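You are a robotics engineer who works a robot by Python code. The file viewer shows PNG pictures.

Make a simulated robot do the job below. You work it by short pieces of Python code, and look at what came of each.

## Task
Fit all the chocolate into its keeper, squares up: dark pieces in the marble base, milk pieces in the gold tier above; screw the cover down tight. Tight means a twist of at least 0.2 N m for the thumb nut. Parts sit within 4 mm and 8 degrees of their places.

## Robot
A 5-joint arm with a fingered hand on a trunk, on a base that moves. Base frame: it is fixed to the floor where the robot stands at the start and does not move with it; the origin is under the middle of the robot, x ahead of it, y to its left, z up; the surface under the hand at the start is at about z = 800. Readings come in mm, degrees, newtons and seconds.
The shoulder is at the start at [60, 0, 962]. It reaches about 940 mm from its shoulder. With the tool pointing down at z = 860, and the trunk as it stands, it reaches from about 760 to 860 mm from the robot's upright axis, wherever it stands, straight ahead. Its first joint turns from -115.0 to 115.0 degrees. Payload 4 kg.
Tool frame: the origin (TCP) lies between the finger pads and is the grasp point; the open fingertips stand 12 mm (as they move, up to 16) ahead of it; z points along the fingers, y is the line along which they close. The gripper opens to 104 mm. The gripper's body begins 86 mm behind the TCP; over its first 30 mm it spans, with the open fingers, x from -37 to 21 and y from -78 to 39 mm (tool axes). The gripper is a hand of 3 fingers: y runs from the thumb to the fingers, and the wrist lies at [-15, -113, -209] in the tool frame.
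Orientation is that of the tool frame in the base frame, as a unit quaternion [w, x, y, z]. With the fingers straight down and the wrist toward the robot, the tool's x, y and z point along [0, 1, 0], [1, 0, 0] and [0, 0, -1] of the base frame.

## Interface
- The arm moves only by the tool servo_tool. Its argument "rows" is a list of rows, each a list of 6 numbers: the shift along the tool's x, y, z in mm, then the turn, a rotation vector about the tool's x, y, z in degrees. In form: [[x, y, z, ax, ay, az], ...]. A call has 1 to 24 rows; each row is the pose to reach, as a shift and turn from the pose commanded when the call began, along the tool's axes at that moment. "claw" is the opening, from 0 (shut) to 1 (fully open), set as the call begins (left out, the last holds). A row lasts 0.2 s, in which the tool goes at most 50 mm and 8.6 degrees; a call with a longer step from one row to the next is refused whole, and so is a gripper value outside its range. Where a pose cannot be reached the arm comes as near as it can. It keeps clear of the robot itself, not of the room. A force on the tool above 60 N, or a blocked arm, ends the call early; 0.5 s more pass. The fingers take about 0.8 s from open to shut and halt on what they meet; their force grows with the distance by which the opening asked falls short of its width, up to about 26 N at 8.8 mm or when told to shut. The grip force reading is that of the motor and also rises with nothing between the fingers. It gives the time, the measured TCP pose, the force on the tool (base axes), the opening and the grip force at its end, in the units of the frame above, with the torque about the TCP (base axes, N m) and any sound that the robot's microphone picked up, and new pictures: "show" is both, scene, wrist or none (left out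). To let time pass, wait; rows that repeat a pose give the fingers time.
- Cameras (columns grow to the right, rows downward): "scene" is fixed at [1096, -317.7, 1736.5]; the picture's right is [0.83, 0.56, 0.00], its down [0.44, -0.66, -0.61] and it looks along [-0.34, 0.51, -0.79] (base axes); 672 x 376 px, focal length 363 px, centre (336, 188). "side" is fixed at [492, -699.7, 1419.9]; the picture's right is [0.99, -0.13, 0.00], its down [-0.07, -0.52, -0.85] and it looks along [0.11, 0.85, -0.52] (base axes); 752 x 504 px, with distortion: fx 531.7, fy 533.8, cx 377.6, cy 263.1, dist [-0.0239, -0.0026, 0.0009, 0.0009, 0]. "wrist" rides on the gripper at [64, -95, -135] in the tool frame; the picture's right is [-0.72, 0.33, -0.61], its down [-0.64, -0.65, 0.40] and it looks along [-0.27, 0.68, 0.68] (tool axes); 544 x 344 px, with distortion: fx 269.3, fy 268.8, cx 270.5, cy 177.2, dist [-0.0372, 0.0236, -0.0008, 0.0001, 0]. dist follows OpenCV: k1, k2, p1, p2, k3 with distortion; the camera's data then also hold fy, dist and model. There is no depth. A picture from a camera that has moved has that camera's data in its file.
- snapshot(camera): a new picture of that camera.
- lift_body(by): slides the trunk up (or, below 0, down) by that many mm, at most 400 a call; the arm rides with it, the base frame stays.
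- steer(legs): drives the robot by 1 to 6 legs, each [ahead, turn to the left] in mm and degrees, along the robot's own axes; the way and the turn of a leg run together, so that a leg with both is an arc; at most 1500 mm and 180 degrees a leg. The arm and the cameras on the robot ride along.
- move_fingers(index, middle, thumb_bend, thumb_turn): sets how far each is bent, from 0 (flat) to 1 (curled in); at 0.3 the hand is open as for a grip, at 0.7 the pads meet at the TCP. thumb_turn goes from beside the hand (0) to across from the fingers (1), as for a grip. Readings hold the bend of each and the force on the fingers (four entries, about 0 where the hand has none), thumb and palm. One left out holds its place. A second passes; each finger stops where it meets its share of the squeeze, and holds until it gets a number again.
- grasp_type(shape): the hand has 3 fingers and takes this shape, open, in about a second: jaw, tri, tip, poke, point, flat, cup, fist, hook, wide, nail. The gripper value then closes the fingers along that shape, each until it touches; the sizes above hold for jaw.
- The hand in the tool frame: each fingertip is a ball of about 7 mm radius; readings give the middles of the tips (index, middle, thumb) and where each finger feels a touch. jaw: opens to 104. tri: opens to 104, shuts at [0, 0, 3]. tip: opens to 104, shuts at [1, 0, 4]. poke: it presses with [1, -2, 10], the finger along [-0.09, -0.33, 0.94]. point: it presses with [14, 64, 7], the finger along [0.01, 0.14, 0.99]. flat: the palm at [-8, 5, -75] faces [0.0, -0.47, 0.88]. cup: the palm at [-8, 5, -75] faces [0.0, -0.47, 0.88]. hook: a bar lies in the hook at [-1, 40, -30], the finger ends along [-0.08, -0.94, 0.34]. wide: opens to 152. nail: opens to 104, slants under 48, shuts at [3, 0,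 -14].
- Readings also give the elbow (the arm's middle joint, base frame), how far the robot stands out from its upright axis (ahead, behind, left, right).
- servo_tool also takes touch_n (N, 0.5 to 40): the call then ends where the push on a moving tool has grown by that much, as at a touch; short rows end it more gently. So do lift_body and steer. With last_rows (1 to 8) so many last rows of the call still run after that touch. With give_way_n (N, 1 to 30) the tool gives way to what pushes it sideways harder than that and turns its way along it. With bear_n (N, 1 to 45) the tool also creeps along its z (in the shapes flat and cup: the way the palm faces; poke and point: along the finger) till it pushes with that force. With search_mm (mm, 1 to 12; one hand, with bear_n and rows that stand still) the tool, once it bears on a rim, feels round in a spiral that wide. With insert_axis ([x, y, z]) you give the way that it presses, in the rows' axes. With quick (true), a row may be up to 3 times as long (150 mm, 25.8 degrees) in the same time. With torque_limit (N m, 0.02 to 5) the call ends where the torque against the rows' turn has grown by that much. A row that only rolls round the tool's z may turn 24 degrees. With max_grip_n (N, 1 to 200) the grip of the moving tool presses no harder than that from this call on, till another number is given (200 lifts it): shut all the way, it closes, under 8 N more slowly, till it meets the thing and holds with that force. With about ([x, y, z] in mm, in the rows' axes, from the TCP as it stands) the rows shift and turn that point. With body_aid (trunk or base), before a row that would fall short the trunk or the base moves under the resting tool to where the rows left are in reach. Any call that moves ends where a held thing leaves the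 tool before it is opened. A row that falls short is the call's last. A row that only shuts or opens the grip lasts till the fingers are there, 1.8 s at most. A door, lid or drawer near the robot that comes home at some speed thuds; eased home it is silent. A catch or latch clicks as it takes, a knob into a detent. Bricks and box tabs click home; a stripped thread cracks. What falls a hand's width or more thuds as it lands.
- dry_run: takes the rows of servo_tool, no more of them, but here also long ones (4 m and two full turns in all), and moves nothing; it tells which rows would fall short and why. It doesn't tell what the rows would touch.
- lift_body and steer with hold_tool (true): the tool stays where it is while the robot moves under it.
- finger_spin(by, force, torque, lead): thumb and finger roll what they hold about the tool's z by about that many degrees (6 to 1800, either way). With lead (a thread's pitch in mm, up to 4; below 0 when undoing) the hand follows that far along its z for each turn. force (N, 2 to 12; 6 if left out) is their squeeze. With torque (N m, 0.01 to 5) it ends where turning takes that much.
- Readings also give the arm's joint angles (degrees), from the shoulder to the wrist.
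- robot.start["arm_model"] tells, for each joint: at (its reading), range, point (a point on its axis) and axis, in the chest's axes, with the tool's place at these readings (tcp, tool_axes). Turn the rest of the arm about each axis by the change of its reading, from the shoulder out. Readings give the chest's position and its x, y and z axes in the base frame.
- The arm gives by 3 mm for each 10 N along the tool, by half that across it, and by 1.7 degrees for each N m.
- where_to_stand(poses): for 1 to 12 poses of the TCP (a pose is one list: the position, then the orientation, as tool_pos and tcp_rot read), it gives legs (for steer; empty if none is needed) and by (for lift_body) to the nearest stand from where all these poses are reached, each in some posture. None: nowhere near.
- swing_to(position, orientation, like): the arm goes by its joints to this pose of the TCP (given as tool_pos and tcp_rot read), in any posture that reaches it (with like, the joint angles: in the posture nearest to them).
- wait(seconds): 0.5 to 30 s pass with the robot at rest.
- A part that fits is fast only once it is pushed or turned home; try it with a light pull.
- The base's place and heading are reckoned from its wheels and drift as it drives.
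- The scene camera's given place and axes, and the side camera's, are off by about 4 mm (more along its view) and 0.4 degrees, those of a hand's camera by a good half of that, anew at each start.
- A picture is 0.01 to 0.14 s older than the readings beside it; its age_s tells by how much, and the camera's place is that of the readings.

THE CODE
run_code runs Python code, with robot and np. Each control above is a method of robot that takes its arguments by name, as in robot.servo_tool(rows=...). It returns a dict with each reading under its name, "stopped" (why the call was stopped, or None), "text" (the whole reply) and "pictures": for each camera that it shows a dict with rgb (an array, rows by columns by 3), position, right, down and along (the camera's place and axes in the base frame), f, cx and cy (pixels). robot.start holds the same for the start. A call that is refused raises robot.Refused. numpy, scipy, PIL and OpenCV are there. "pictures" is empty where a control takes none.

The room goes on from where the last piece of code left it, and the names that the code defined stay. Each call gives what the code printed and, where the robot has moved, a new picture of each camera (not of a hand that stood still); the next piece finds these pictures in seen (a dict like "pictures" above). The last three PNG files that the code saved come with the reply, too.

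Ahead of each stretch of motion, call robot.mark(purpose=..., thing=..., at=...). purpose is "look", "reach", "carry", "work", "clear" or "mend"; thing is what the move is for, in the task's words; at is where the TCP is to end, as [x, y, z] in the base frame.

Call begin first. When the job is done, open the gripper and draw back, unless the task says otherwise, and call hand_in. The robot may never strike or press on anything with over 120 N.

Request:
begin()

```text
The code runs in /workdir/runs/start0.
time_s: 0.0
tool_pos: [272.3, 587.0, 1019.8]
tcp_rot: [0.0, 0.185, 0.983, 0.001]
force: [-0.8, -1.1, 0.6]
torque: [-0.02, -0.02, 0.0]
width: 103.7
finger_force: 0.1
shape: jaw
bend: [0.3, 0.3, 0.3, 0.97]
finger forces: [0.0, 0.1, 0.1, 0.0, 0.1, 0.0]
fingertips: [[6.5, 58.3, 2.5], [-11.2, 59.0, 4.0], [0.1, -59.6, 1.9]]
joint angles: [-68.7, 20.7, 0.0, 81.3, 0.0, 41.0, -0.1]
elbow: [117.1, 145.3, 1266.6]
trunk travel left (down, up): [-475.0, 515.0]
robot x, y, heading: [3.3, -0.9, -0.1]
stands out: [319.0, 286.0, 656.0, 326.0]
chest position: [0.8, -0.6, 960.9]
chest axes: [[1.0, 0.0, 0.0], [0.0, 1.0, -0.0002], [0.0, 0.0002, 1.0]]
at 0 s; pictures: scene, wrist, side
```

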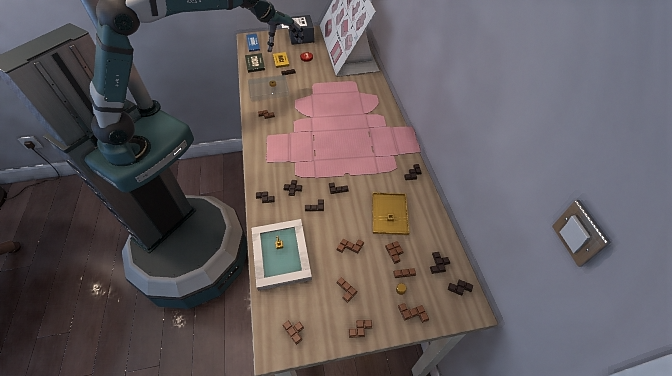

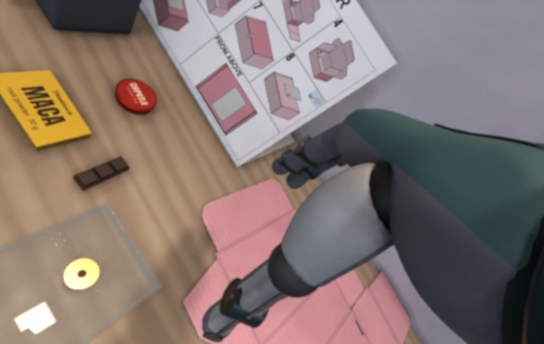

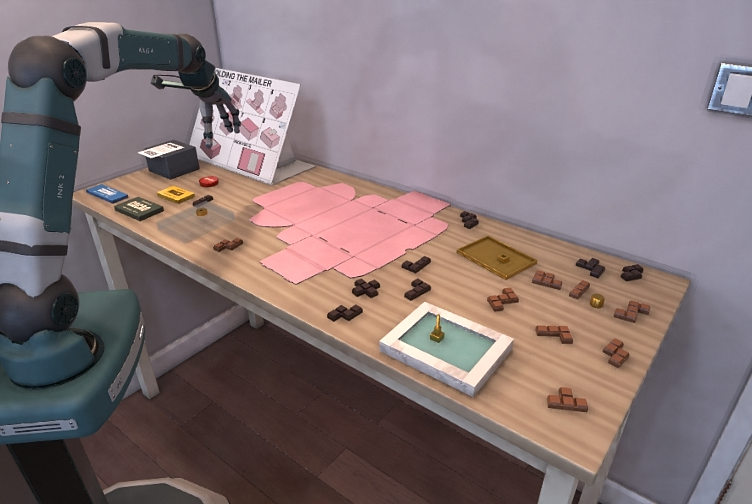

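```python
import numpy as np, cv2, json
from PIL import Image
print(robot.start.keys())
for k,v in robot.start.items():
    if k not in('pictures',): print(k, v)
for c,p in robot.start['pictures'].items():
    print(c,{k:(v if k!='rgb' else v.shape) for k,v in p.items()})
P0=robot.start['pictures']
def up(img,box,s,name):
    x0,y0,x1,y1=box
    im=cv2.resize(np.ascontiguousarray(img[y0:y1,x0:x1]),None,fx=s,fy=s,interpolation=cv2.INTER_CUBIC)
    Image.fromarray(im).save(name)
up(P0['scene']['rgb'],(230,150,510,376),5,'a.png')
up(P0['side']['rgb'],(310,190,700,440),4,'b.png')
up(P0['side']['rgb'],(70,120,330,290),5,'c.png')
```

```text
dict_keys(['stopped', 'text', 'time_s', 'tool_pos', 'tcp_rot', 'force', 'torque', 'width', 'finger_force', 'shape', 'bend', 'finger forces', 'fingertips', 'joint angles', 'elbow', 'trunk travel left (down, up)', 'robot x, y, heading', 'stands out', 'chest position', 'chest axes', 'pictures', 'arm_model'])
stopped None
text time_s: 0.0
tool_pos: [272.3, 587.0, 1019.8]
tcp_rot: [0.0, 0.185, 0.983, 0.001]
force: [-0.8, -1.1, 0.6]
torque: [-0.02, -0.02, 0.0]
width: 103.7
finger_force: 0.1
shape: jaw
bend: [0.3, 0.3, 0.3, 0.97]
finger forces: [0.0, 0.1, 0.1, 0.0, 0.1, 0.0]
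fingertips: [[6.5, 58.3, 2.5], [-11.2, 59.0, 4.0], [0.1, -59.6, 1.9]]
joint angles: [-68.7, 20.7, 0.0, 81.3, 0.0, 41.0, -0.1]
elbow: [117.1, 145.3, 1266.6]
trunk travel left (down, up): [-475.0, 515.0]
robot x, y, heading: [3.3, -0.9, -0.1]
stands out: [319.0, 286.0, 656.0, 326.0]
chest position: [0.8, -0.6, 960.9]
chest axes: [[1.0, 0.0, 0.0], [0.0, 1.0, -0.0002], [0.0, 0.0002, 1.0]]
time_s 0.0
tool_pos [272.3, 587.0, 1019.8]
tcp_rot [0.0, 0.185, 0.983, 0.001]
force [-0.8, -1.1, 0.6]
torque [-0.02, -0.02, 0.0]
width 103.7
finger_force 0.1
shape jaw
bend [0.3, 0.3, 0.3, 0.97]
finger forces [0.0, 0.1, 0.1, 0.0, 0.1, 0.0]
fingertips [[6.5, 58.3, 2.5], [-11.2, 59.0, 4.0], [0.1, -59.6, 1.9]]
joint angles [-68.7, 20.7, 0.0, 81.3, 0.0, 41.0, -0.1]
elbow [117.1, 145.3, 1266.6]
trunk travel left (down, up) [-475.0, 515.0]
robot x, y, heading [3.3, -0.9, -0.1]
stands out [319.0, 286.0, 656.0, 326.0]
chest position [0.8, -0.6, 960.9]
chest axes [[1.0, 0.0, 0.0], [0.0, 1.0, -0.0002], [0.0, 0.0002, 1.0]]
arm_model {'at': [-68.69, 20.74, 0.0, 81.29, 0.0, 40.95, -0.05], 'range': [[-112.0, 112.0], [-18.0, 155.0], [0.0, 0.0], [2.0, 147.0], [0.0, 0.0], [-115.0, 115.0], [-172.0, 172.0]], 'point': [[60.0, -0.2, -99.9], [60.0, -0.2, 0.1], [73.1, 33.4, 95.3], [116.4, 144.3, 304.2], [159.6, 254.9, 317.1], [245.3, 474.7, 266.9], [260.6, 513.9, 211.0]], 'axis': [[0.0, 0.0002, -1.0], [-0.9316, 0.3634, 0.0001], [0.0, 0.0, 0.0], [-0.9316, 0.3634, 0.0001], [0.0, 0.0, 0.0], [-0.9316, 0.3634, 0.0001], [0.2188, 0.5609, -0.7984]], 'slides': [False, False, False, False, False, False, False], 'tcp': [272.5, 585.9, 57.7], 'tool_axes': [[-0.9319, 0.3627, -0.0005], [0.3627, 0.9319, 0.0003], [0.0006, 0.0001, -1.0]]}
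scene {'position': array([1096. , -317.7, 1736.5]), 'right': array([0.8301, 0.5576, 0.    ]), 'down': array([ 0.442 , -0.658 , -0.6097]), 'along': array([-0.34  ,  0.5061, -0.7926]), 'f': 363.4, 'cx': 336.0, 'cy': 188.0, 'age_s': 0.049, 'rgb': (376, 672, 3)}
wrist {'position': array([ 175.5,  521.7, 1156. ]), 'right': array([0.7879, 0.0436, 0.6143]), 'down': array([ 0.3608, -0.8411, -0.403 ]), 'along': array([ 0.4991,  0.5392, -0.6784]), 'f': 269.3, 'cx': 270.5, 'cy': 177.2, 'fy': 268.8, 'dist': array([-0.0372,  0.0236, -0.0008,  0.0001,  0.    ]), 'model': 'radial', 'age_s': 0.046, 'rgb': (344, 544, 3)}
side {'position': array([ 492. , -699.7, 1419.9]), 'right': array([ 0.9921, -0.1255,  0.    ]), 'down': array([-0.0652, -0.515 , -0.8547]), 'along': array([ 0.1073,  0.8479, -0.5191]), 'f': 531.7, 'cx': 377.6, 'cy': 263.1, 'fy': 533.8, 'dist': array([-0.0239, -0.0026,  0.0009,  0.0009,  0.    ]), 'model': 'radial', 'age_s': 0.019, 'rgb': (504, 752, 3)}
at 0 s; pictures: a.png, b.png, c.png
```

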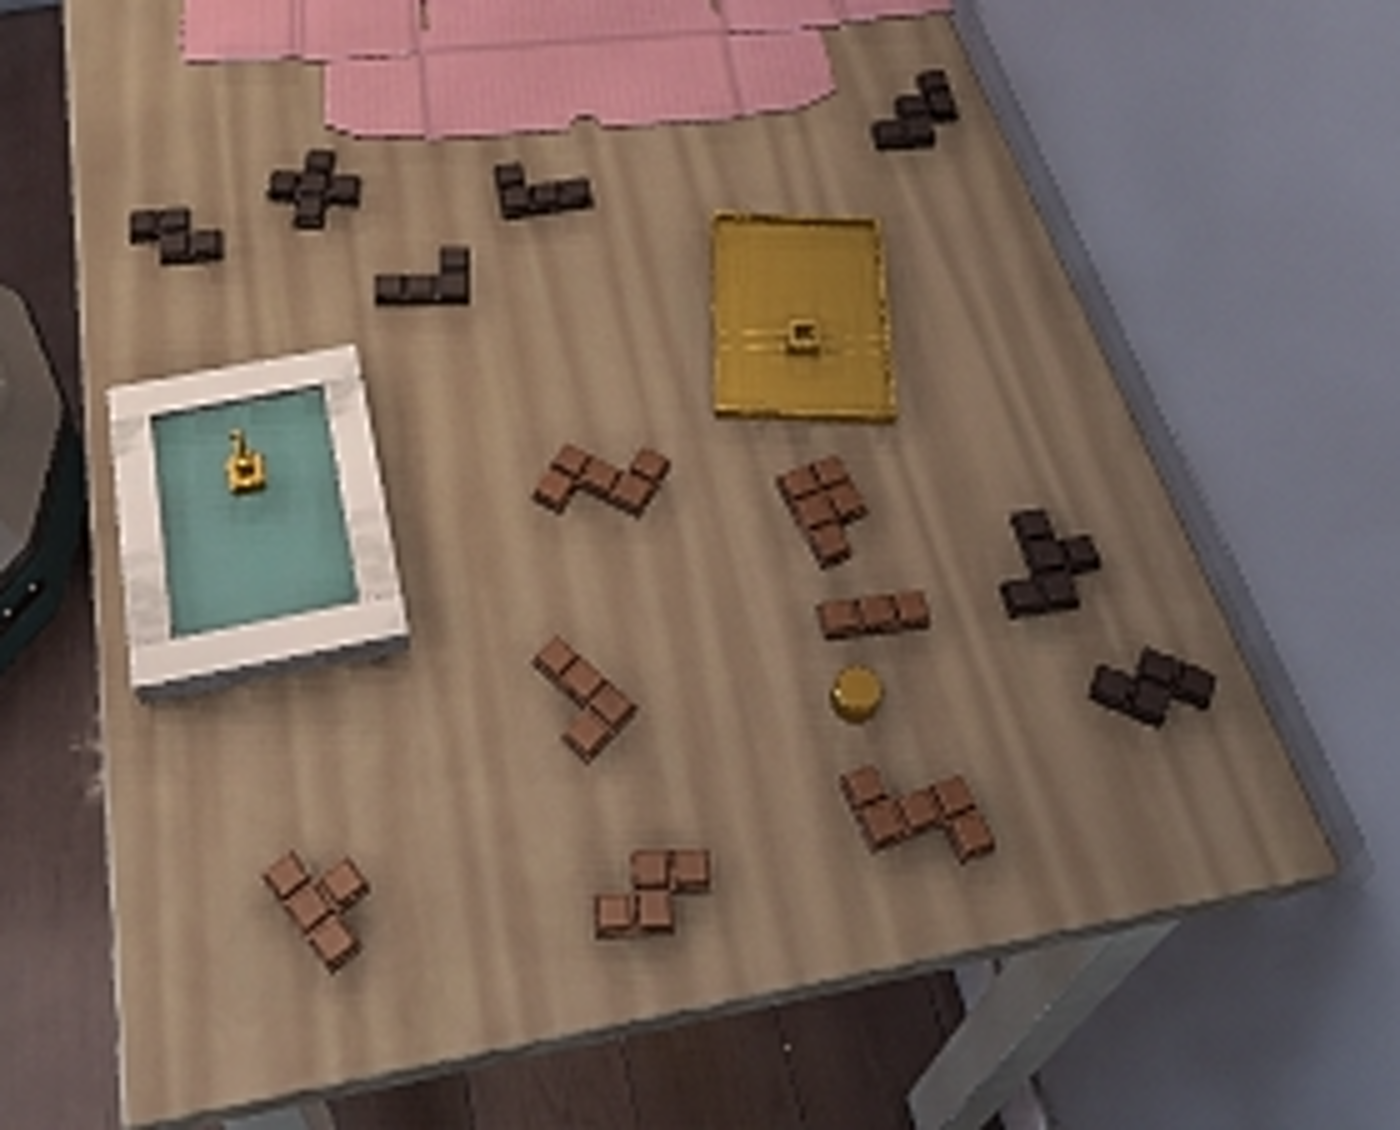

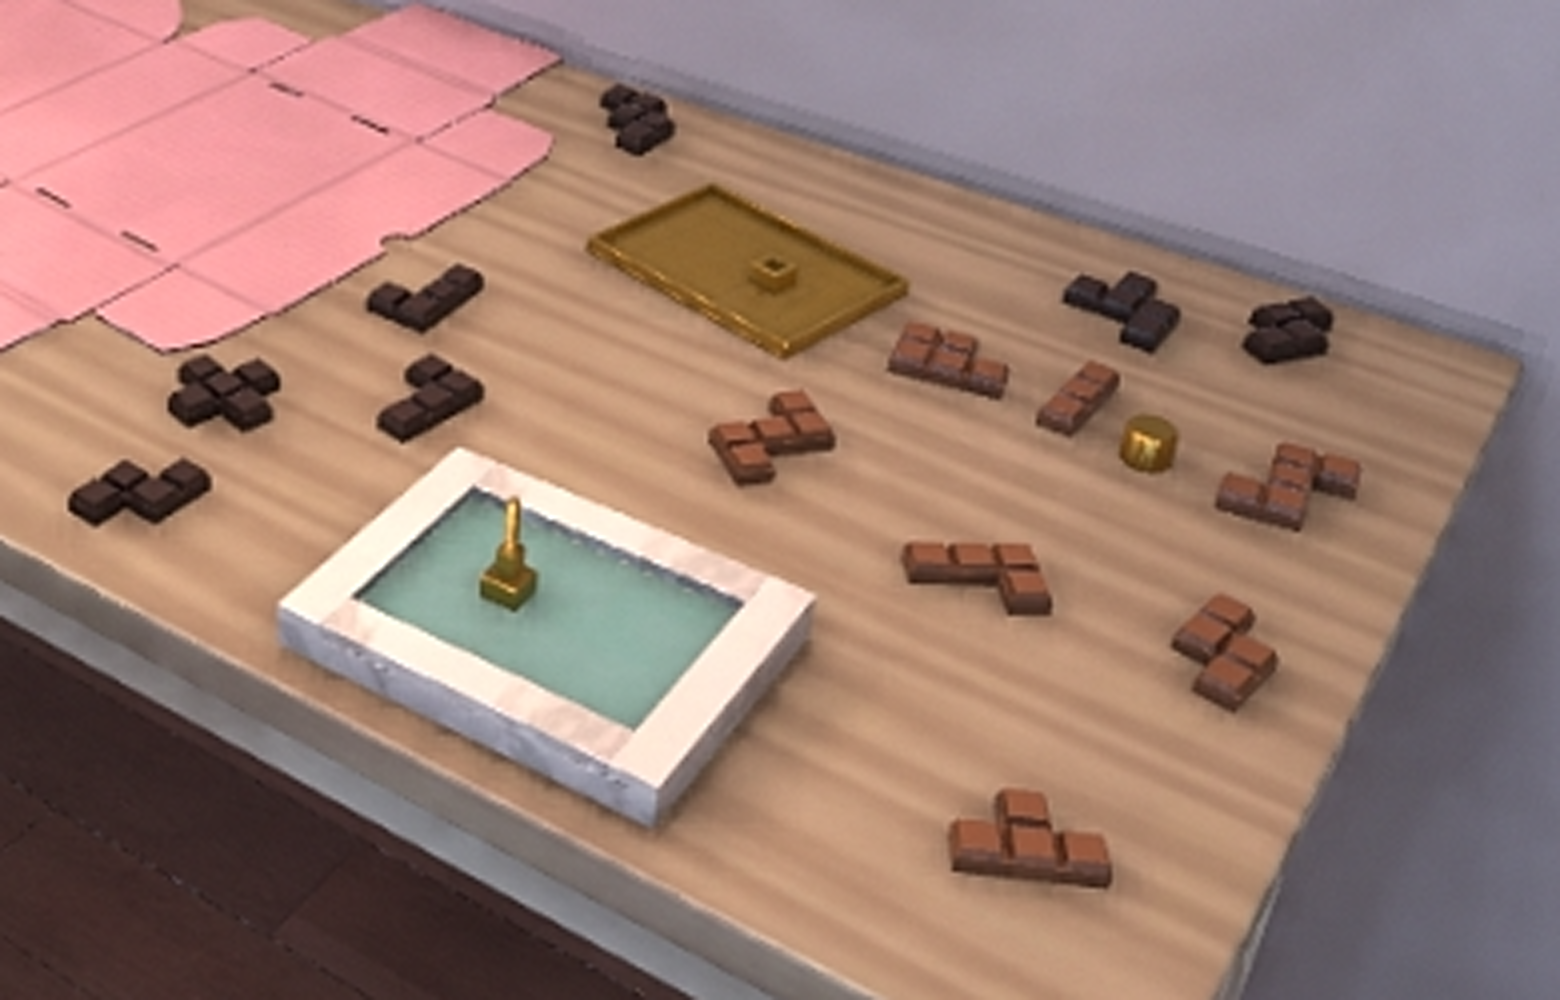

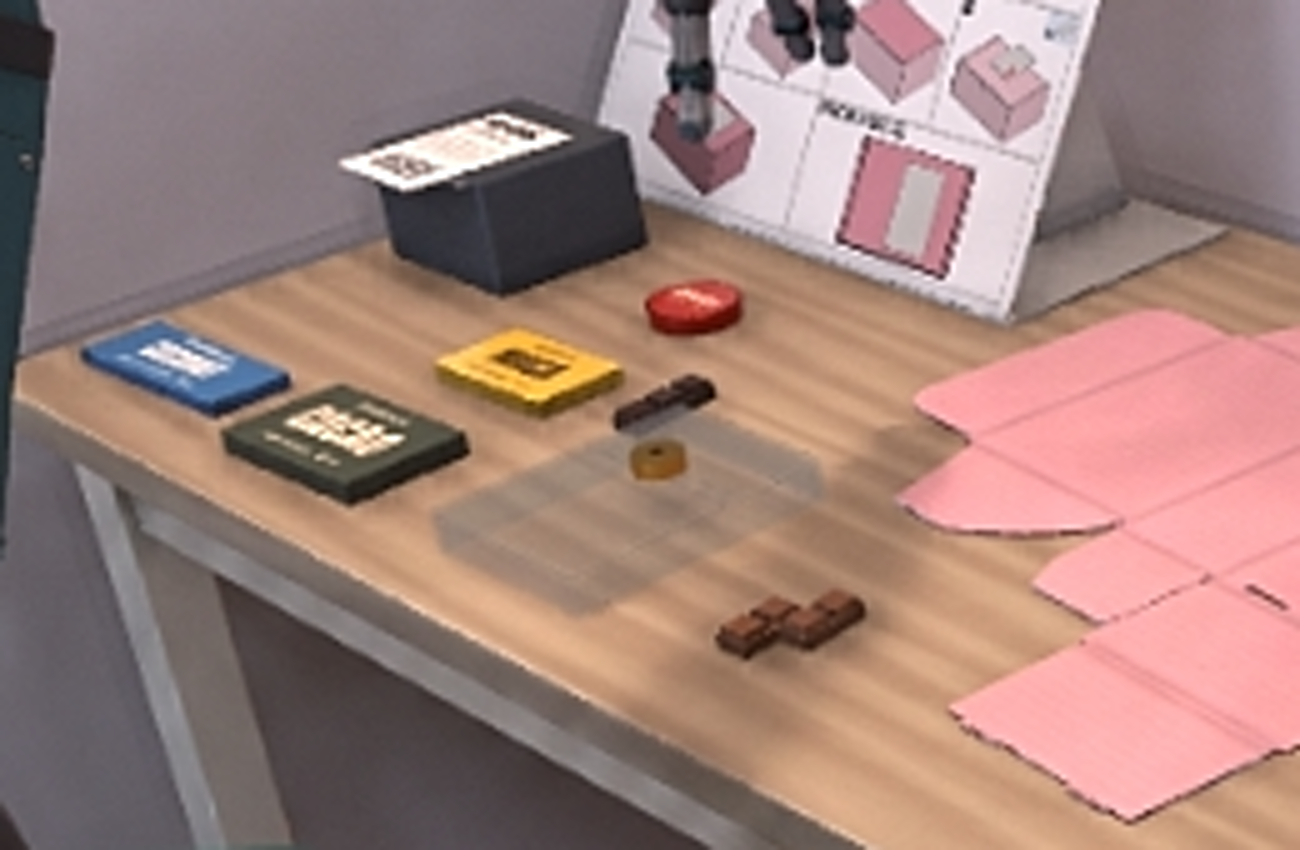

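```python
from scipy.spatial.transform import Rotation as Rot
from scipy.optimize import least_squares
def camR(p): return np.array([p['right'],p['down'],p['along']],float)
def proj(p,X):
    X=np.asarray(X,float); sh=X.shape[:-1]
    c=(X.reshape(-1,3)-p['position'])@camR(p).T
    x=c[:,0]/c[:,2]; y=c[:,1]/c[:,2]
    d=p.get('dist',None)
    if d is not None:
        k1,k2,p1,p2,k3=d; r2=x*x+y*y
        rad=1+k1*r2+k2*r2**2+k3*r2**3
        x,y=x*rad+2*p1*x*y+p2*(r2+2*x*x), y*rad+p1*(r2+2*y*y)+2*p2*x*y
    return np.stack([p['f']*x+p['cx'],p.get('fy',p['f'])*y+p['cy']],-1).reshape(sh+(2,))
def ray(p,uv):
    uv=np.asarray(uv,float).reshape(-1,2)
    K=np.array([[p['f'],0,p['cx']],[0,p.get('fy',p['f']),p['cy']],[0,0,1]])
    d=np.asarray(p.get('dist',np.zeros(5)),float)
    n=cv2.undistortPointsIter(uv.reshape(-1,1,2),K,d,None,None,(3,50,1e-10)).reshape(-1,2)
    r=np.c_[n,np.ones(len(n))]@camR(p)
    return r/np.linalg.norm(r,axis=1,keepdims=True)
def onz(p,uv,z):
    r=ray(p,uv); t=(z-p['position'][2])/r[:,2]
    return p['position']+r*t[:,None]
def tri(ps,uvs):
    A=np.zeros((3,3));b=np.zeros(3)
    for p,uv in zip(ps,uvs):
        r=ray(p,uv)[0];M=np.eye(3)-np.outer(r,r);A+=M;b+=M@p['position']
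    X=np.linalg.solve(A,b)
    return X,[np.round(proj(p,X)-uv,2) for p,uv in zip(ps,uvs)]
def ortho(p,x0,x1,y0,y1,z,s,grid=50,gain=1.0,gamma=1.0):
    xs=x0+(np.arange(int((x1-x0)*s))+.5)/s; ys=y1-(np.arange(int((y1-y0)*s))+.5)/s
    X,Y=np.meshgrid(xs,ys)
    uv=proj(p,np.stack([X,Y,np.full_like(X,z)],-1)).astype(np.float32)
    im=cv2.remap(p['rgb'],uv[...,0],uv[...,1],cv2.INTER_CUBIC)
    if gain!=1 or gamma!=1: im=np.clip(255*(im/255.)**gamma*gain,0,255).astype(np.uint8)
    if grid:
        for x in np.arange(np.ceil(x0/grid)*grid,x1,grid):
            u=int((x-x0)*s); cv2.line(im,(u,0),(u,12),(255,255,0),1); cv2.putText(im,'%d'%x,(u+2,24),0,.45,(255,255,0),1)
            for y in np.arange(np.ceil(y0/grid)*grid,y1,grid):
                v=int((y1-y)*s); cv2.drawMarker(im,(u,v),(0,255,255),0,7,1)
        for y in np.arange(np.ceil(y0/grid)*grid,y1,grid):
            v=int((y1-y)*s); cv2.putText(im,'%d'%y,(2,v),0,.45,(255,255,0),1)
    return im
def save(im,n): Image.fromarray(im).save(n)
save(ortho(P0['scene'],-200,1300,-400,1100,805,0.9,100),'a.png')
save(ortho(P0['side'],-200,1300,-400,1100,805,0.9,100),'b.png')
# triangulate some
def sc(u,v): return np.array([230+(u+.5)/5-.5,150+(v+.5)/5-.5])
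def sd(u,v): return np.array([310+(u+.5)/4-.5,190+(v+.5)/4-.5])
ps=[P0['scene'],P0['side']]
for n,a,b in [('base c1',(108,388),(279,603)),('base c2',(355,345),(459,448)),('base c3',(408,633),(816,596)),('base c4',(134,688),(657,790)),
 ('in1',(152,417),(354,597)),('in2',(325,386),(472,486)),('in3',(357,600),(746,600)),('in4',(171,637),(634,731)),
 ('post',(237,433),(514,498)),('tier1',(714,213),(587,243)),('tier2',(880,218),(712,184)),('tier3',(897,418),(908,283)),('tier4',(716,414),(785,347)),('hub',(804,332),(773,265)),('nut',(857,688),(1149,432)),('tablecorner',(1338,872),(1524,360)),('T mid',(307,908),(1030,843))]:
    X,e=tri(ps,[sc(*a),sd(*b)]);print(n,X.round(1),e)
```

```text
base c1 [584.5   3.4 834.4] [array([-0.07, -0.26]), array([0.32, 0.32])]
base c2 [684.4 107.5 832.8] [array([-0.08, -0.32]), array([0.37, 0.36])]
base c3 [816.2 -19.6 832. ] [array([-0.12, -0.75]), array([0.91, 0.78])]
base c4 [ 715.9 -123.4  831.4] [array([-0.1 , -0.75]), array([0.96, 0.88])]
in1 [617.5   3.6 833.6] [array([-0.11, -0.46]), array([0.56, 0.56])]
in2 [685.3  76.9 831.7] [array([-0.18, -0.79]), array([0.91, 0.89])]
in3 [783.7 -21.  834.7] [array([-0.09, -0.55]), array([0.67, 0.58])]
in4 [714.7 -92.3 833.7] [array([-0.08, -0.52]), array([0.65, 0.6 ])]
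post [685.7   6.1 877.9] [array([-0.12, -0.53]), array([0.63, 0.61])]
tier1 [804.1 324.  812.3] [array([-0.09, -0.36]), array([0.38, 0.35])]
tier2 [894.3 376.9 815.9] [array([-0.11, -0.45]), array([0.46, 0.41])]
tier3 [968.8 253.7 814.4] [array([-0.18, -0.77]), array([0.82, 0.69])]
tier4 [879.3 197.1 815.2] [array([-0.22, -0.99]), array([1.08, 0.95])]
hub [896.4 271.7 820.9] [array([-0.16, -0.65]), array([0.69, 0.61])]
nut [1026.8   90.6  822.4] [array([-0.19, -0.97]), array([1.11, 0.81])]
tablecorner [1270.3  146.1  808.4] [array([-0.33, -1.3 ]), array([1.42, 0.83])]
T mid [ 855.3 -157.5  818.5] [array([-0.09, -1.23]), array([1.58, 1.26])]
at 0 s; pictures: a.png, b.png
```

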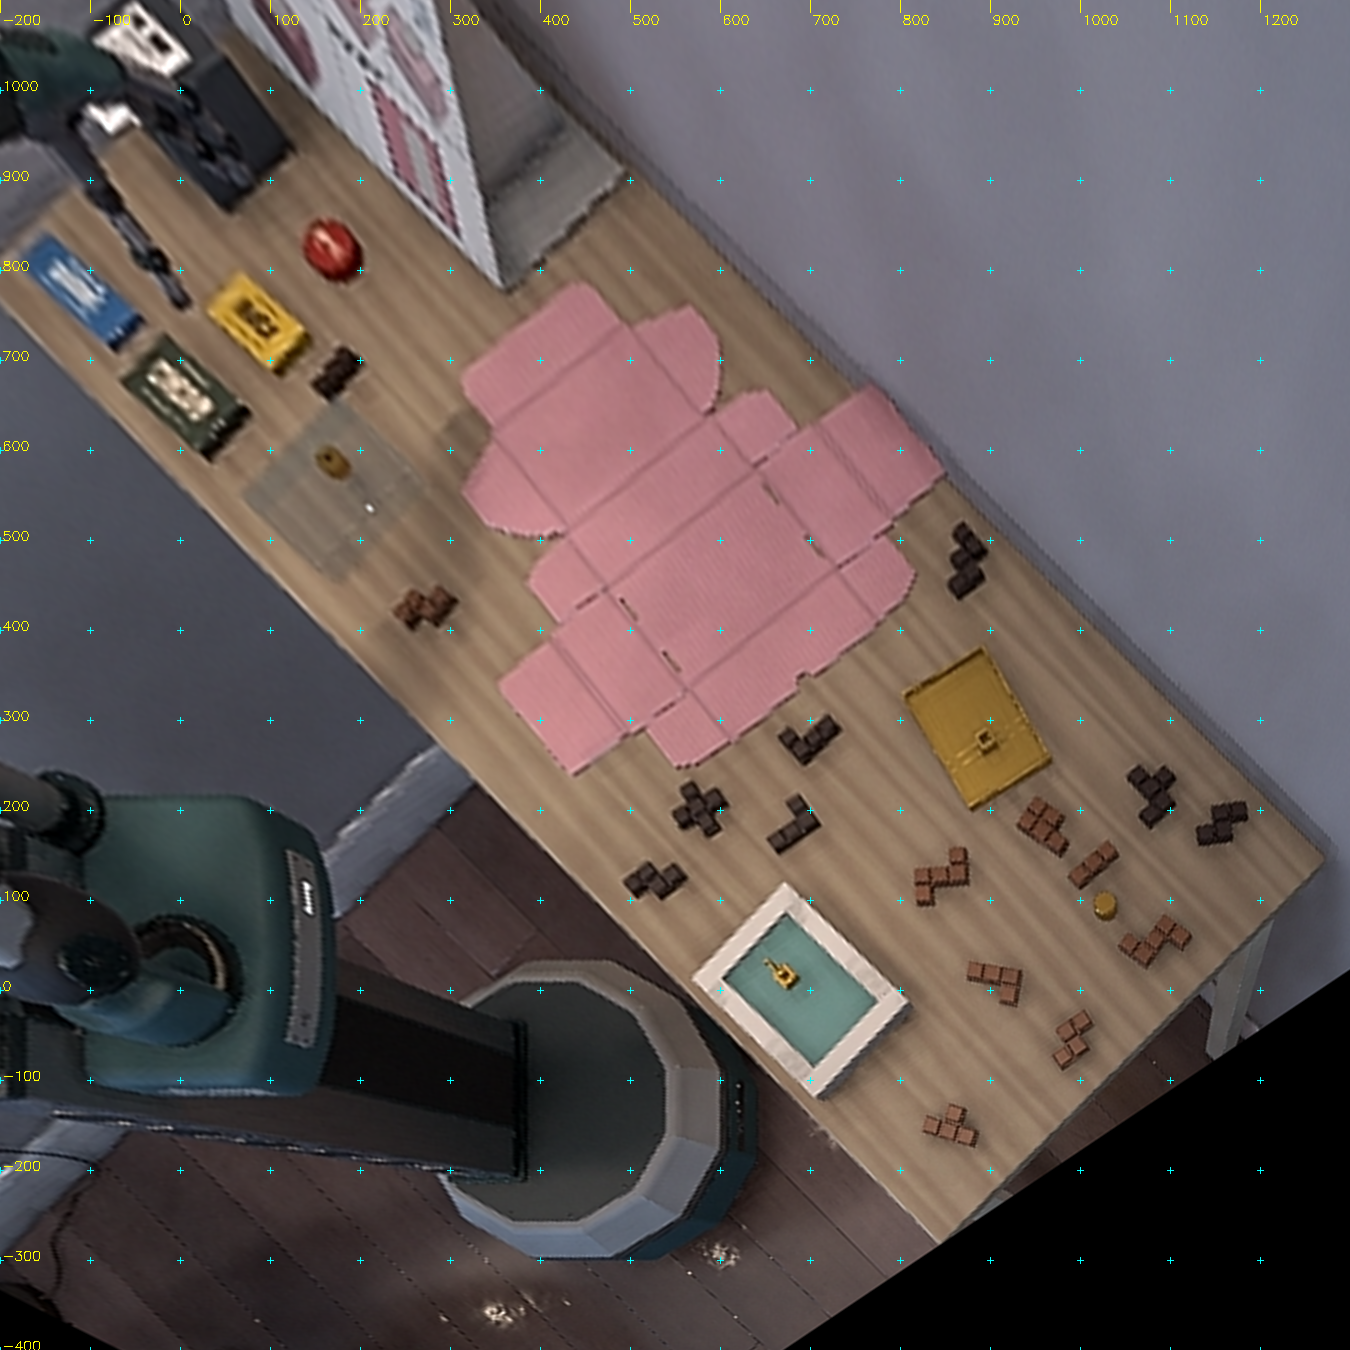

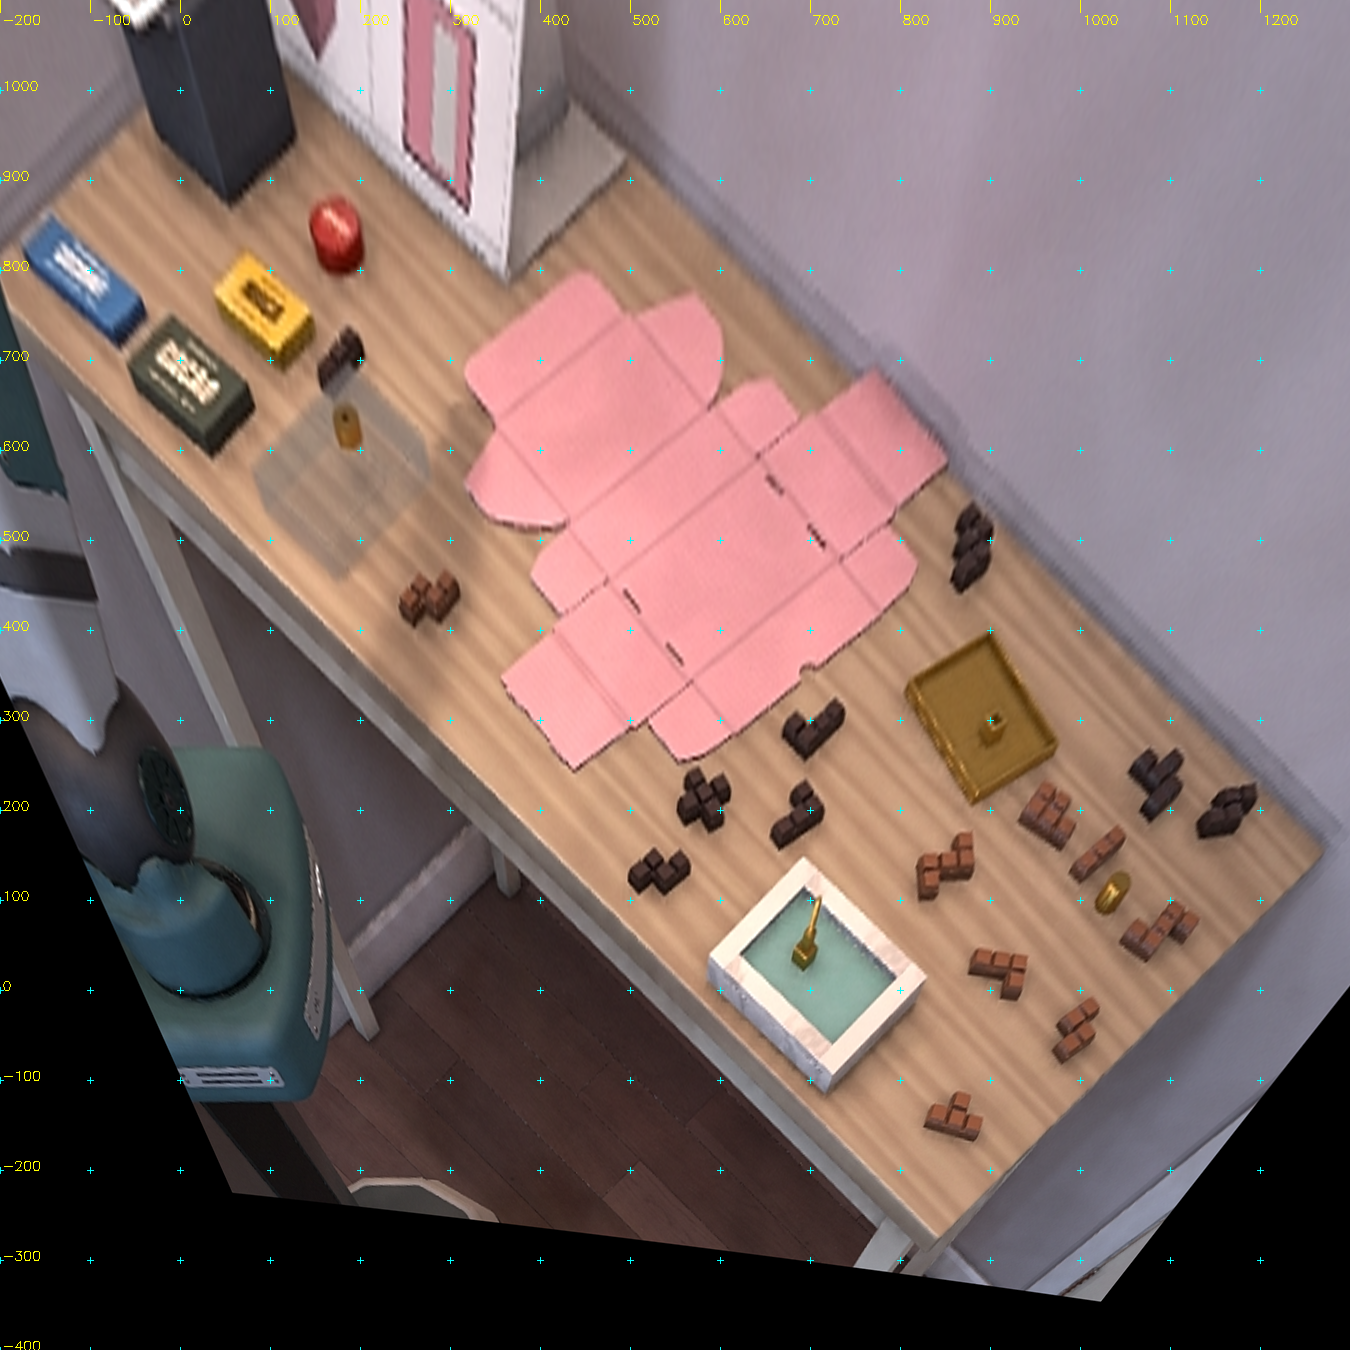

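```python
import time
save(ortho(P0['scene'],470,1220,-200,540,816,2,50,gain=1.15,gamma=0.75),'a.png')
save(ortho(P0['side'],470,1220,-200,540,816,2,50,gain=1.05,gamma=0.75),'b.png')
up(P0['wrist']['rgb'],(0,100,400,344),4,'c.png')
print([m for m in dir(robot) if not m.startswith('_')])
```

```text
['Refused', 'start']
at 0 s; pictures: a.png, b.png, c.png
```

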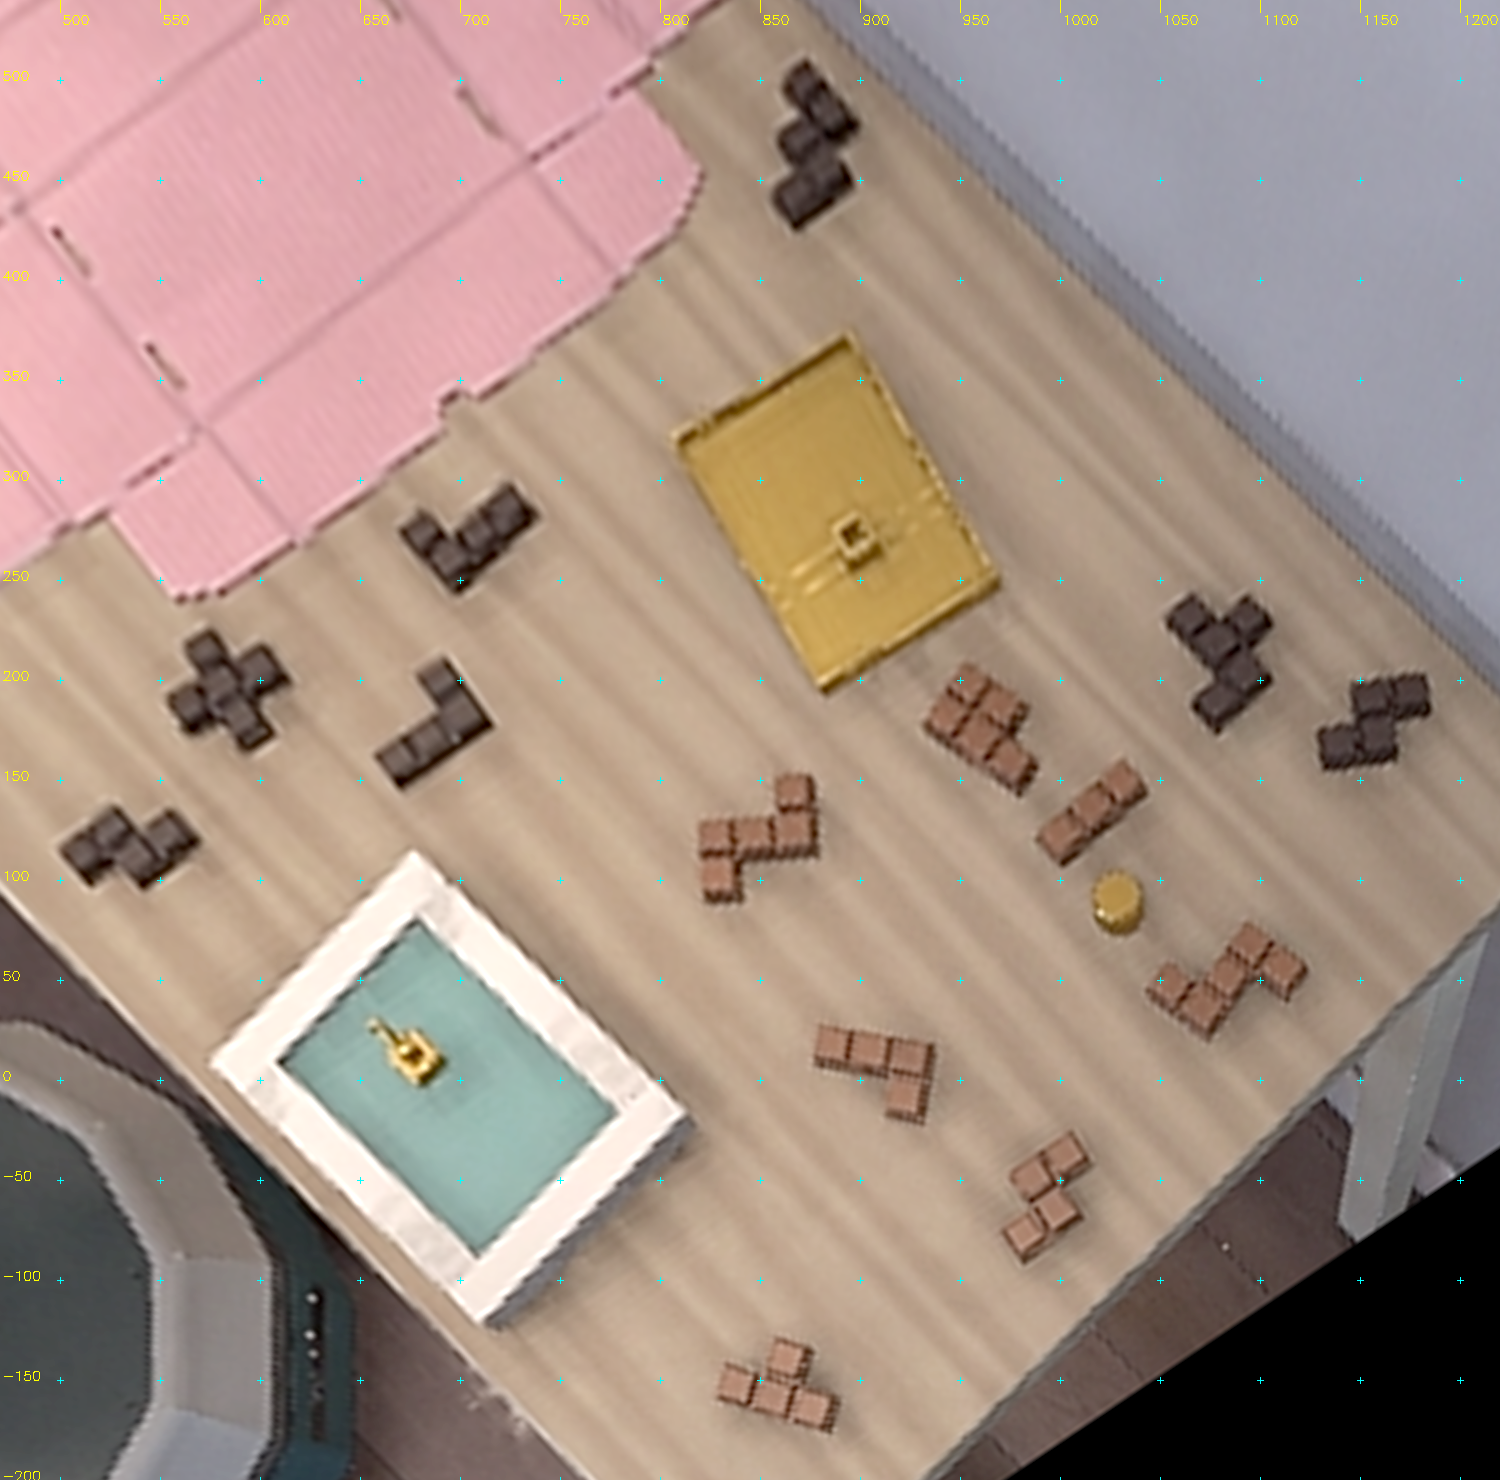

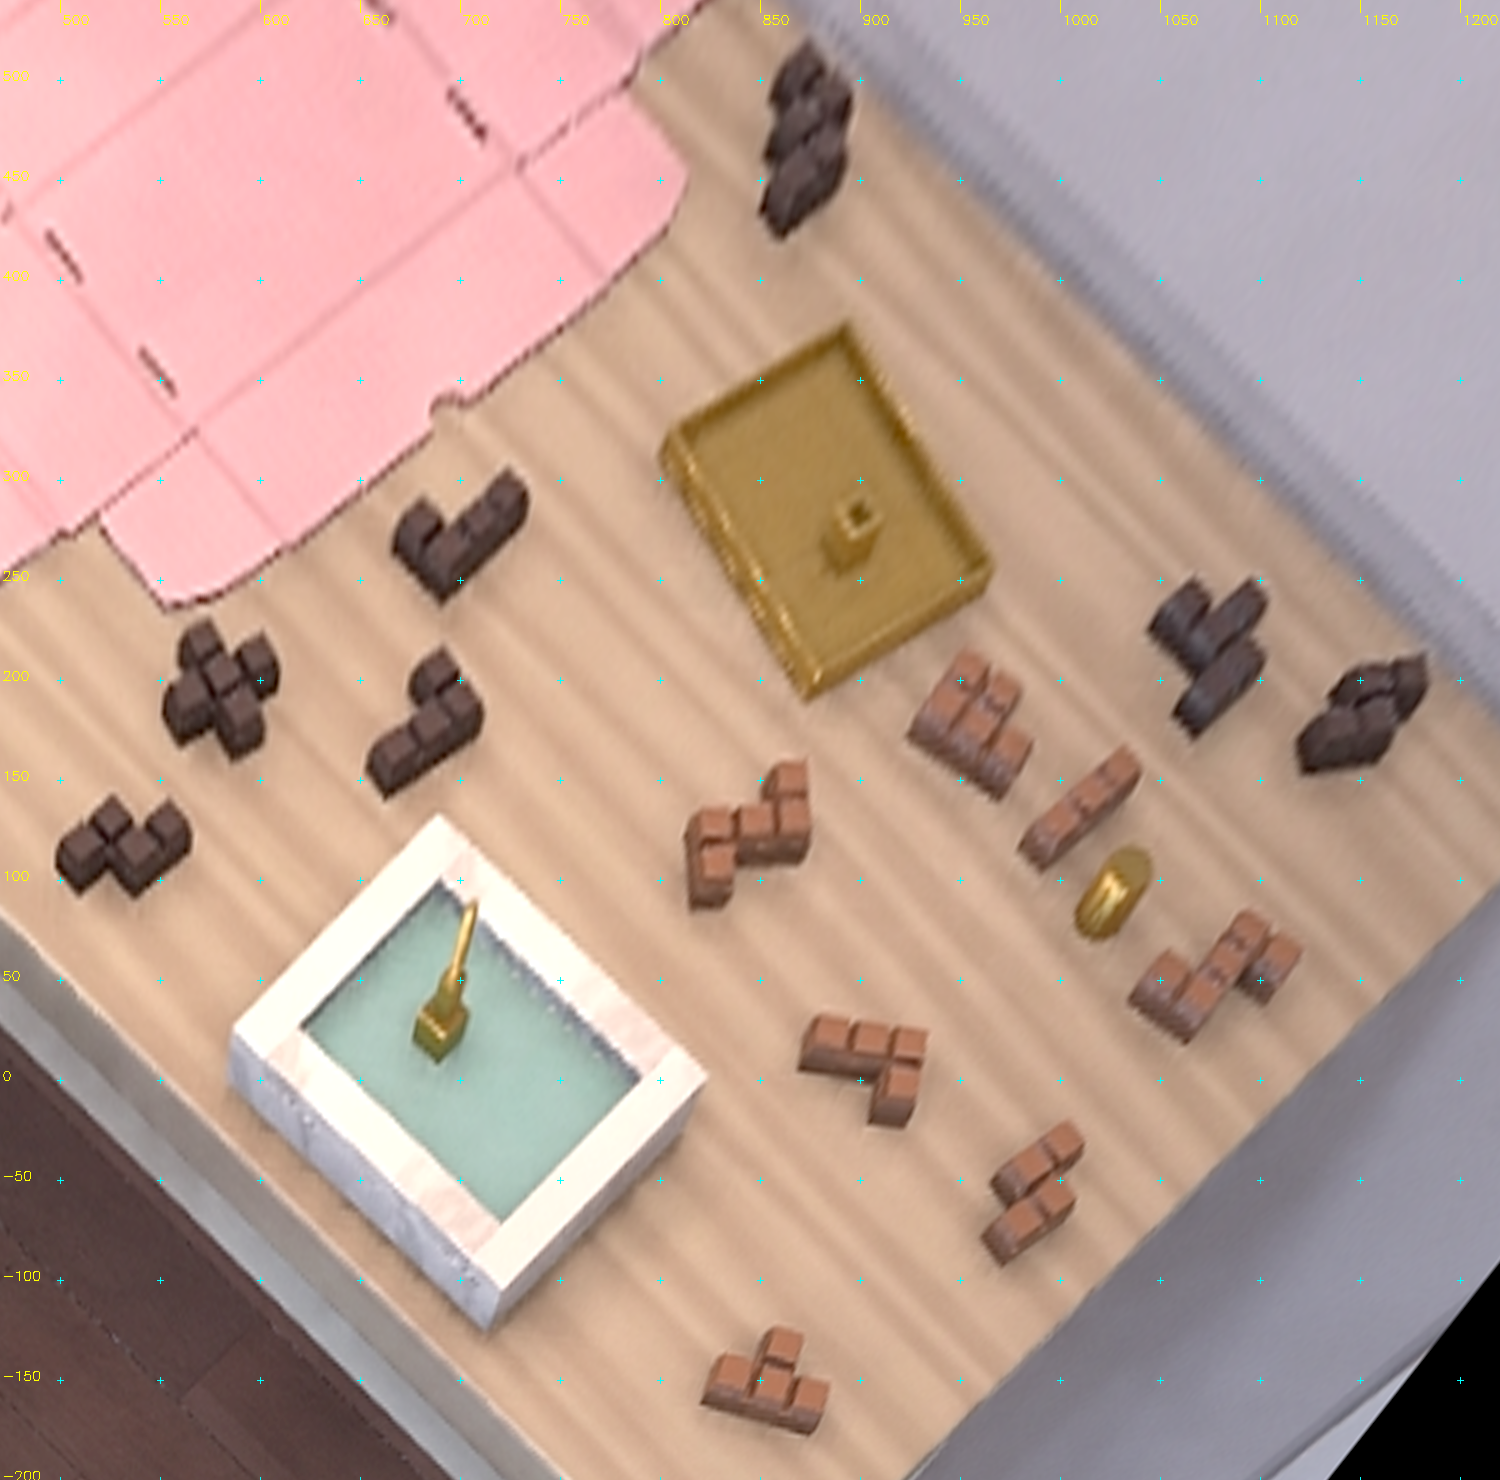

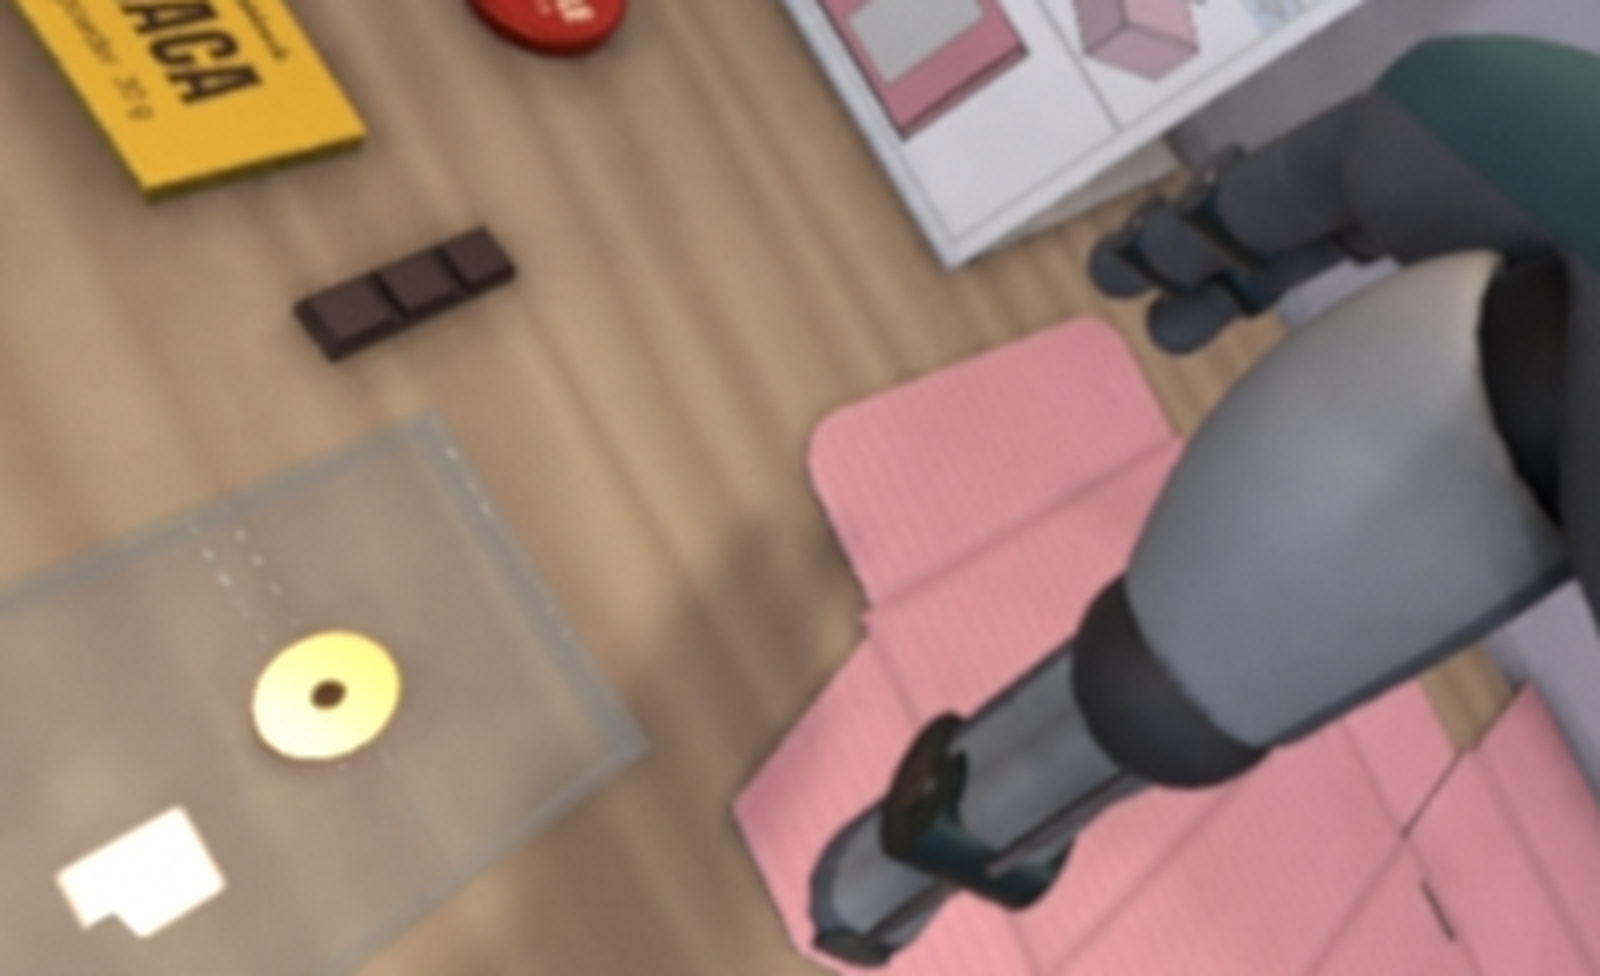

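```python
PIECES={
'dZ':dict(cells=[(0,0),(1,0),(1,-1),(2,-1)],pts=[(512,114),(526.5,125.5),(540,110),(556,123.5)]),
'dX':dict(cells=[(0,0),(1,0),(0,1),(-1,0),(0,-1)],pts=[(582,196),(600,206.5),(573,214.5),(565,186),(593,177)]),
'dL':dict(cells=[(0,0),(1,0),(2,0),(2,1)],pts=[(669,159),(686,170),(701.5,183.5),(690.5,200.5)]),
'dJ':dict(cells=[(0,1),(0,0),(1,0),(2,0)],pts=[(681.5,274.5),(695.5,260),(710.5,273.5),(725.5,285.5)]),
'dW':dict(cells=[(2,2),(2,1),(1,1),(1,0),(0,0)],pts=[(872.5,498.5),(884.5,482.5),(870.5,469),(884.5,454),(869,441.5)]),
'dF':dict(cells=[(0,1),(1,0),(0,0),(0,-1),(-1,-1)],pts=[(1065,232.5),(1094,231.5),(1078.5,218.5),(1092,203),(1078,188.5)]),
'dS':dict(cells=[(0,0),(1,0),(1,1),(2,1)],pts=[(1139,167.5),(1158.5,172.5),(1156,191.5),(1175,194)]),
'dI':dict(cells=[(-1,0),(0,0),(1,0)],pts=[(165,670),(177,685),(189,700)]),
'mN':dict(cells=[(-1,-1),(-1,0),(0,0),(1,0),(1,1)],pts=[(830,100),(828,122),(847.5,122.5),(867,124.5),(867,144.5)]),
'mP':dict(cells=[(0,1),(1,1),(0,0),(1,0),(2,0)],pts=[(955.5,198.5),(972,187),(943.5,183),(959.5,170),(976,158.5)]),
'mI':dict(cells=[(-1,0),(0,0),(1,0)],pts=[(1000,122),(1015.5,136),(1031,148.5)]),
'mM':dict(cells=[(-1,1),(-1,0),(0,0),(1,0),(1,-1)],pts=[(1055,48),(1071.5,36),(1083.5,53),(1095,67.5),(1112,56)]),
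'mJ':dict(cells=[(0,0),(1,0),(2,0),(2,-1)],pts=[(886.5,18.5),(905,15.5),(924.5,12),(922.5,-7.5)]),
'mS':dict(cells=[(0,0),(1,0),(1,1),(2,1)],pts=[(982,-78),(998,-65.5),(986.5,-47.5),(1002.5,-37)]),
'mT':dict(cells=[(-1,0),(0,0),(1,0),(0,1)],pts=[(838,-151),(856.5,-157.5),(876,-163.5),(863,-138.5)]),
'mZ':dict(cells=[(0,0),(1,0),(1,-1),(2,-1)],pts=[(253,415),(266,430),(281,417),(294,432)]),
}
for n,d in PIECES.items():
    c=np.array(d['cells'],float);p=np.array(d['pts'],float)
    zc=c@[1,1j];zp=p@[1,1j]
    k=np.vdot(zc-zc.mean(),zp-zp.mean())/np.vdot(zc-zc.mean(),zc-zc.mean())
    d['yaw']=np.degrees(np.angle(k)); o=zp.mean()-k*zc.mean(); d['o']=np.array([o.real,o.imag])
    print(n,round(abs(k),2),round(d['yaw'],1),d['o'].round(1),np.abs(o+k*zc-zp).max().round(1))
def rotc(c,k):
    for _ in range(k%4): c=(-c[1],c[0])
    return c
def tilings(names,W=7,H=5,post=(2,2)):
    opts={}
    for n in names:
        seen_=set();L=[]
        for k in range(4):
            cs=[rotc(c,k) for c in PIECES[n]['cells']]
            m=min(cs);key=frozenset((x-m[0],y-m[1]) for x,y in cs)
            if key in seen_: continue
            seen_.add(key);L.append((k,m,key))
        opts[n]=L
    order=[(x,y) for x in range(W) for y in range(H)]
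    res=[]
    def rec(occ,left,sol):
        if not left: res.append(dict(sol));return
        f=next(c for c in order if c not in occ)
        for n in left:
            for k,m,key in opts[n]:
                cs={(f[0]+x,f[1]+y) for x,y in key}
                if all(0<=x<W and 0<=y<H for x,y in cs) and not cs&occ:
                    rec(occ|cs,[l for l in left if l!=n],sol+[(n,(k,(f[0]-m[0],f[1]-m[1])))])
    rec({post},names,[])
    return res
def cellsof(n,kp): return [(rotc(c,kp[0])[0]+kp[1][0],rotc(c,kp[0])[1]+kp[1][1]) for c in PIECES[n]['cells']]
def showt(s):
    g={c:n[1] for n,kp in s.items() for c in cellsof(n,kp)}
    return [' '.join(g.get((x,y),'o') for x in range(7)) for y in range(4,-1,-1)]
TD=tilings([n for n in PIECES if n[0]=='d']);TM=tilings([n for n in PIECES if n[0]=='m'])
print(len(TD),len(TM))
for T in (TD,TM):
    for i in range(0,min(len(T),24),6):
        for r in zip(*[showt(s) for s in T[i:i+6]]): print('    '.join(r))
        print()
```

```text
dZ 20.2 39.1 [511.6 113.3] 1.0
dX 20.76 29.2 [582.6 196. ] 0.9
dL 20.74 36.3 [668.9 158.7] 1.1
dJ 20.05 41.1 [695.2 259.7] 0.6
dW 20.12 41.9 [869. 441.] 1.1
dF 20.39 42.8 [1078.7  217.8] 0.7
dS 19.85 9.4 [1139.2  168.3] 1.0
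dI 19.21 51.3 [177. 685.] 0.0
mN 20.15 4.7 [847.9 122.7] 1.1
mP 20.28 -36.7 [943.4 182.6] 0.5
mI 20.39 40.5 [1015.5  135.5] 0.5
mM 20.12 53.1 [1083.4   52.1] 0.9
mJ 19.67 -9.0 [886.1  18.3] 0.7
mS 20.64 36.1 [981.7 -77.5] 1.2
mT 19.95 -18.2 [ 856.8 -157.4] 0.3
mZ 19.85 49.1 [253. 415.] 0.0
1 1
J J S S X L L
J S S X X X L
J Z o W X F L
Z Z W W F F F
Z W W I I I F

T Z Z P P P I
T T Z Z P P I
T M o N N S I
J M M M N S S
J J J M N N S
at 0 s; pictures: none, as the robot has not moved
```

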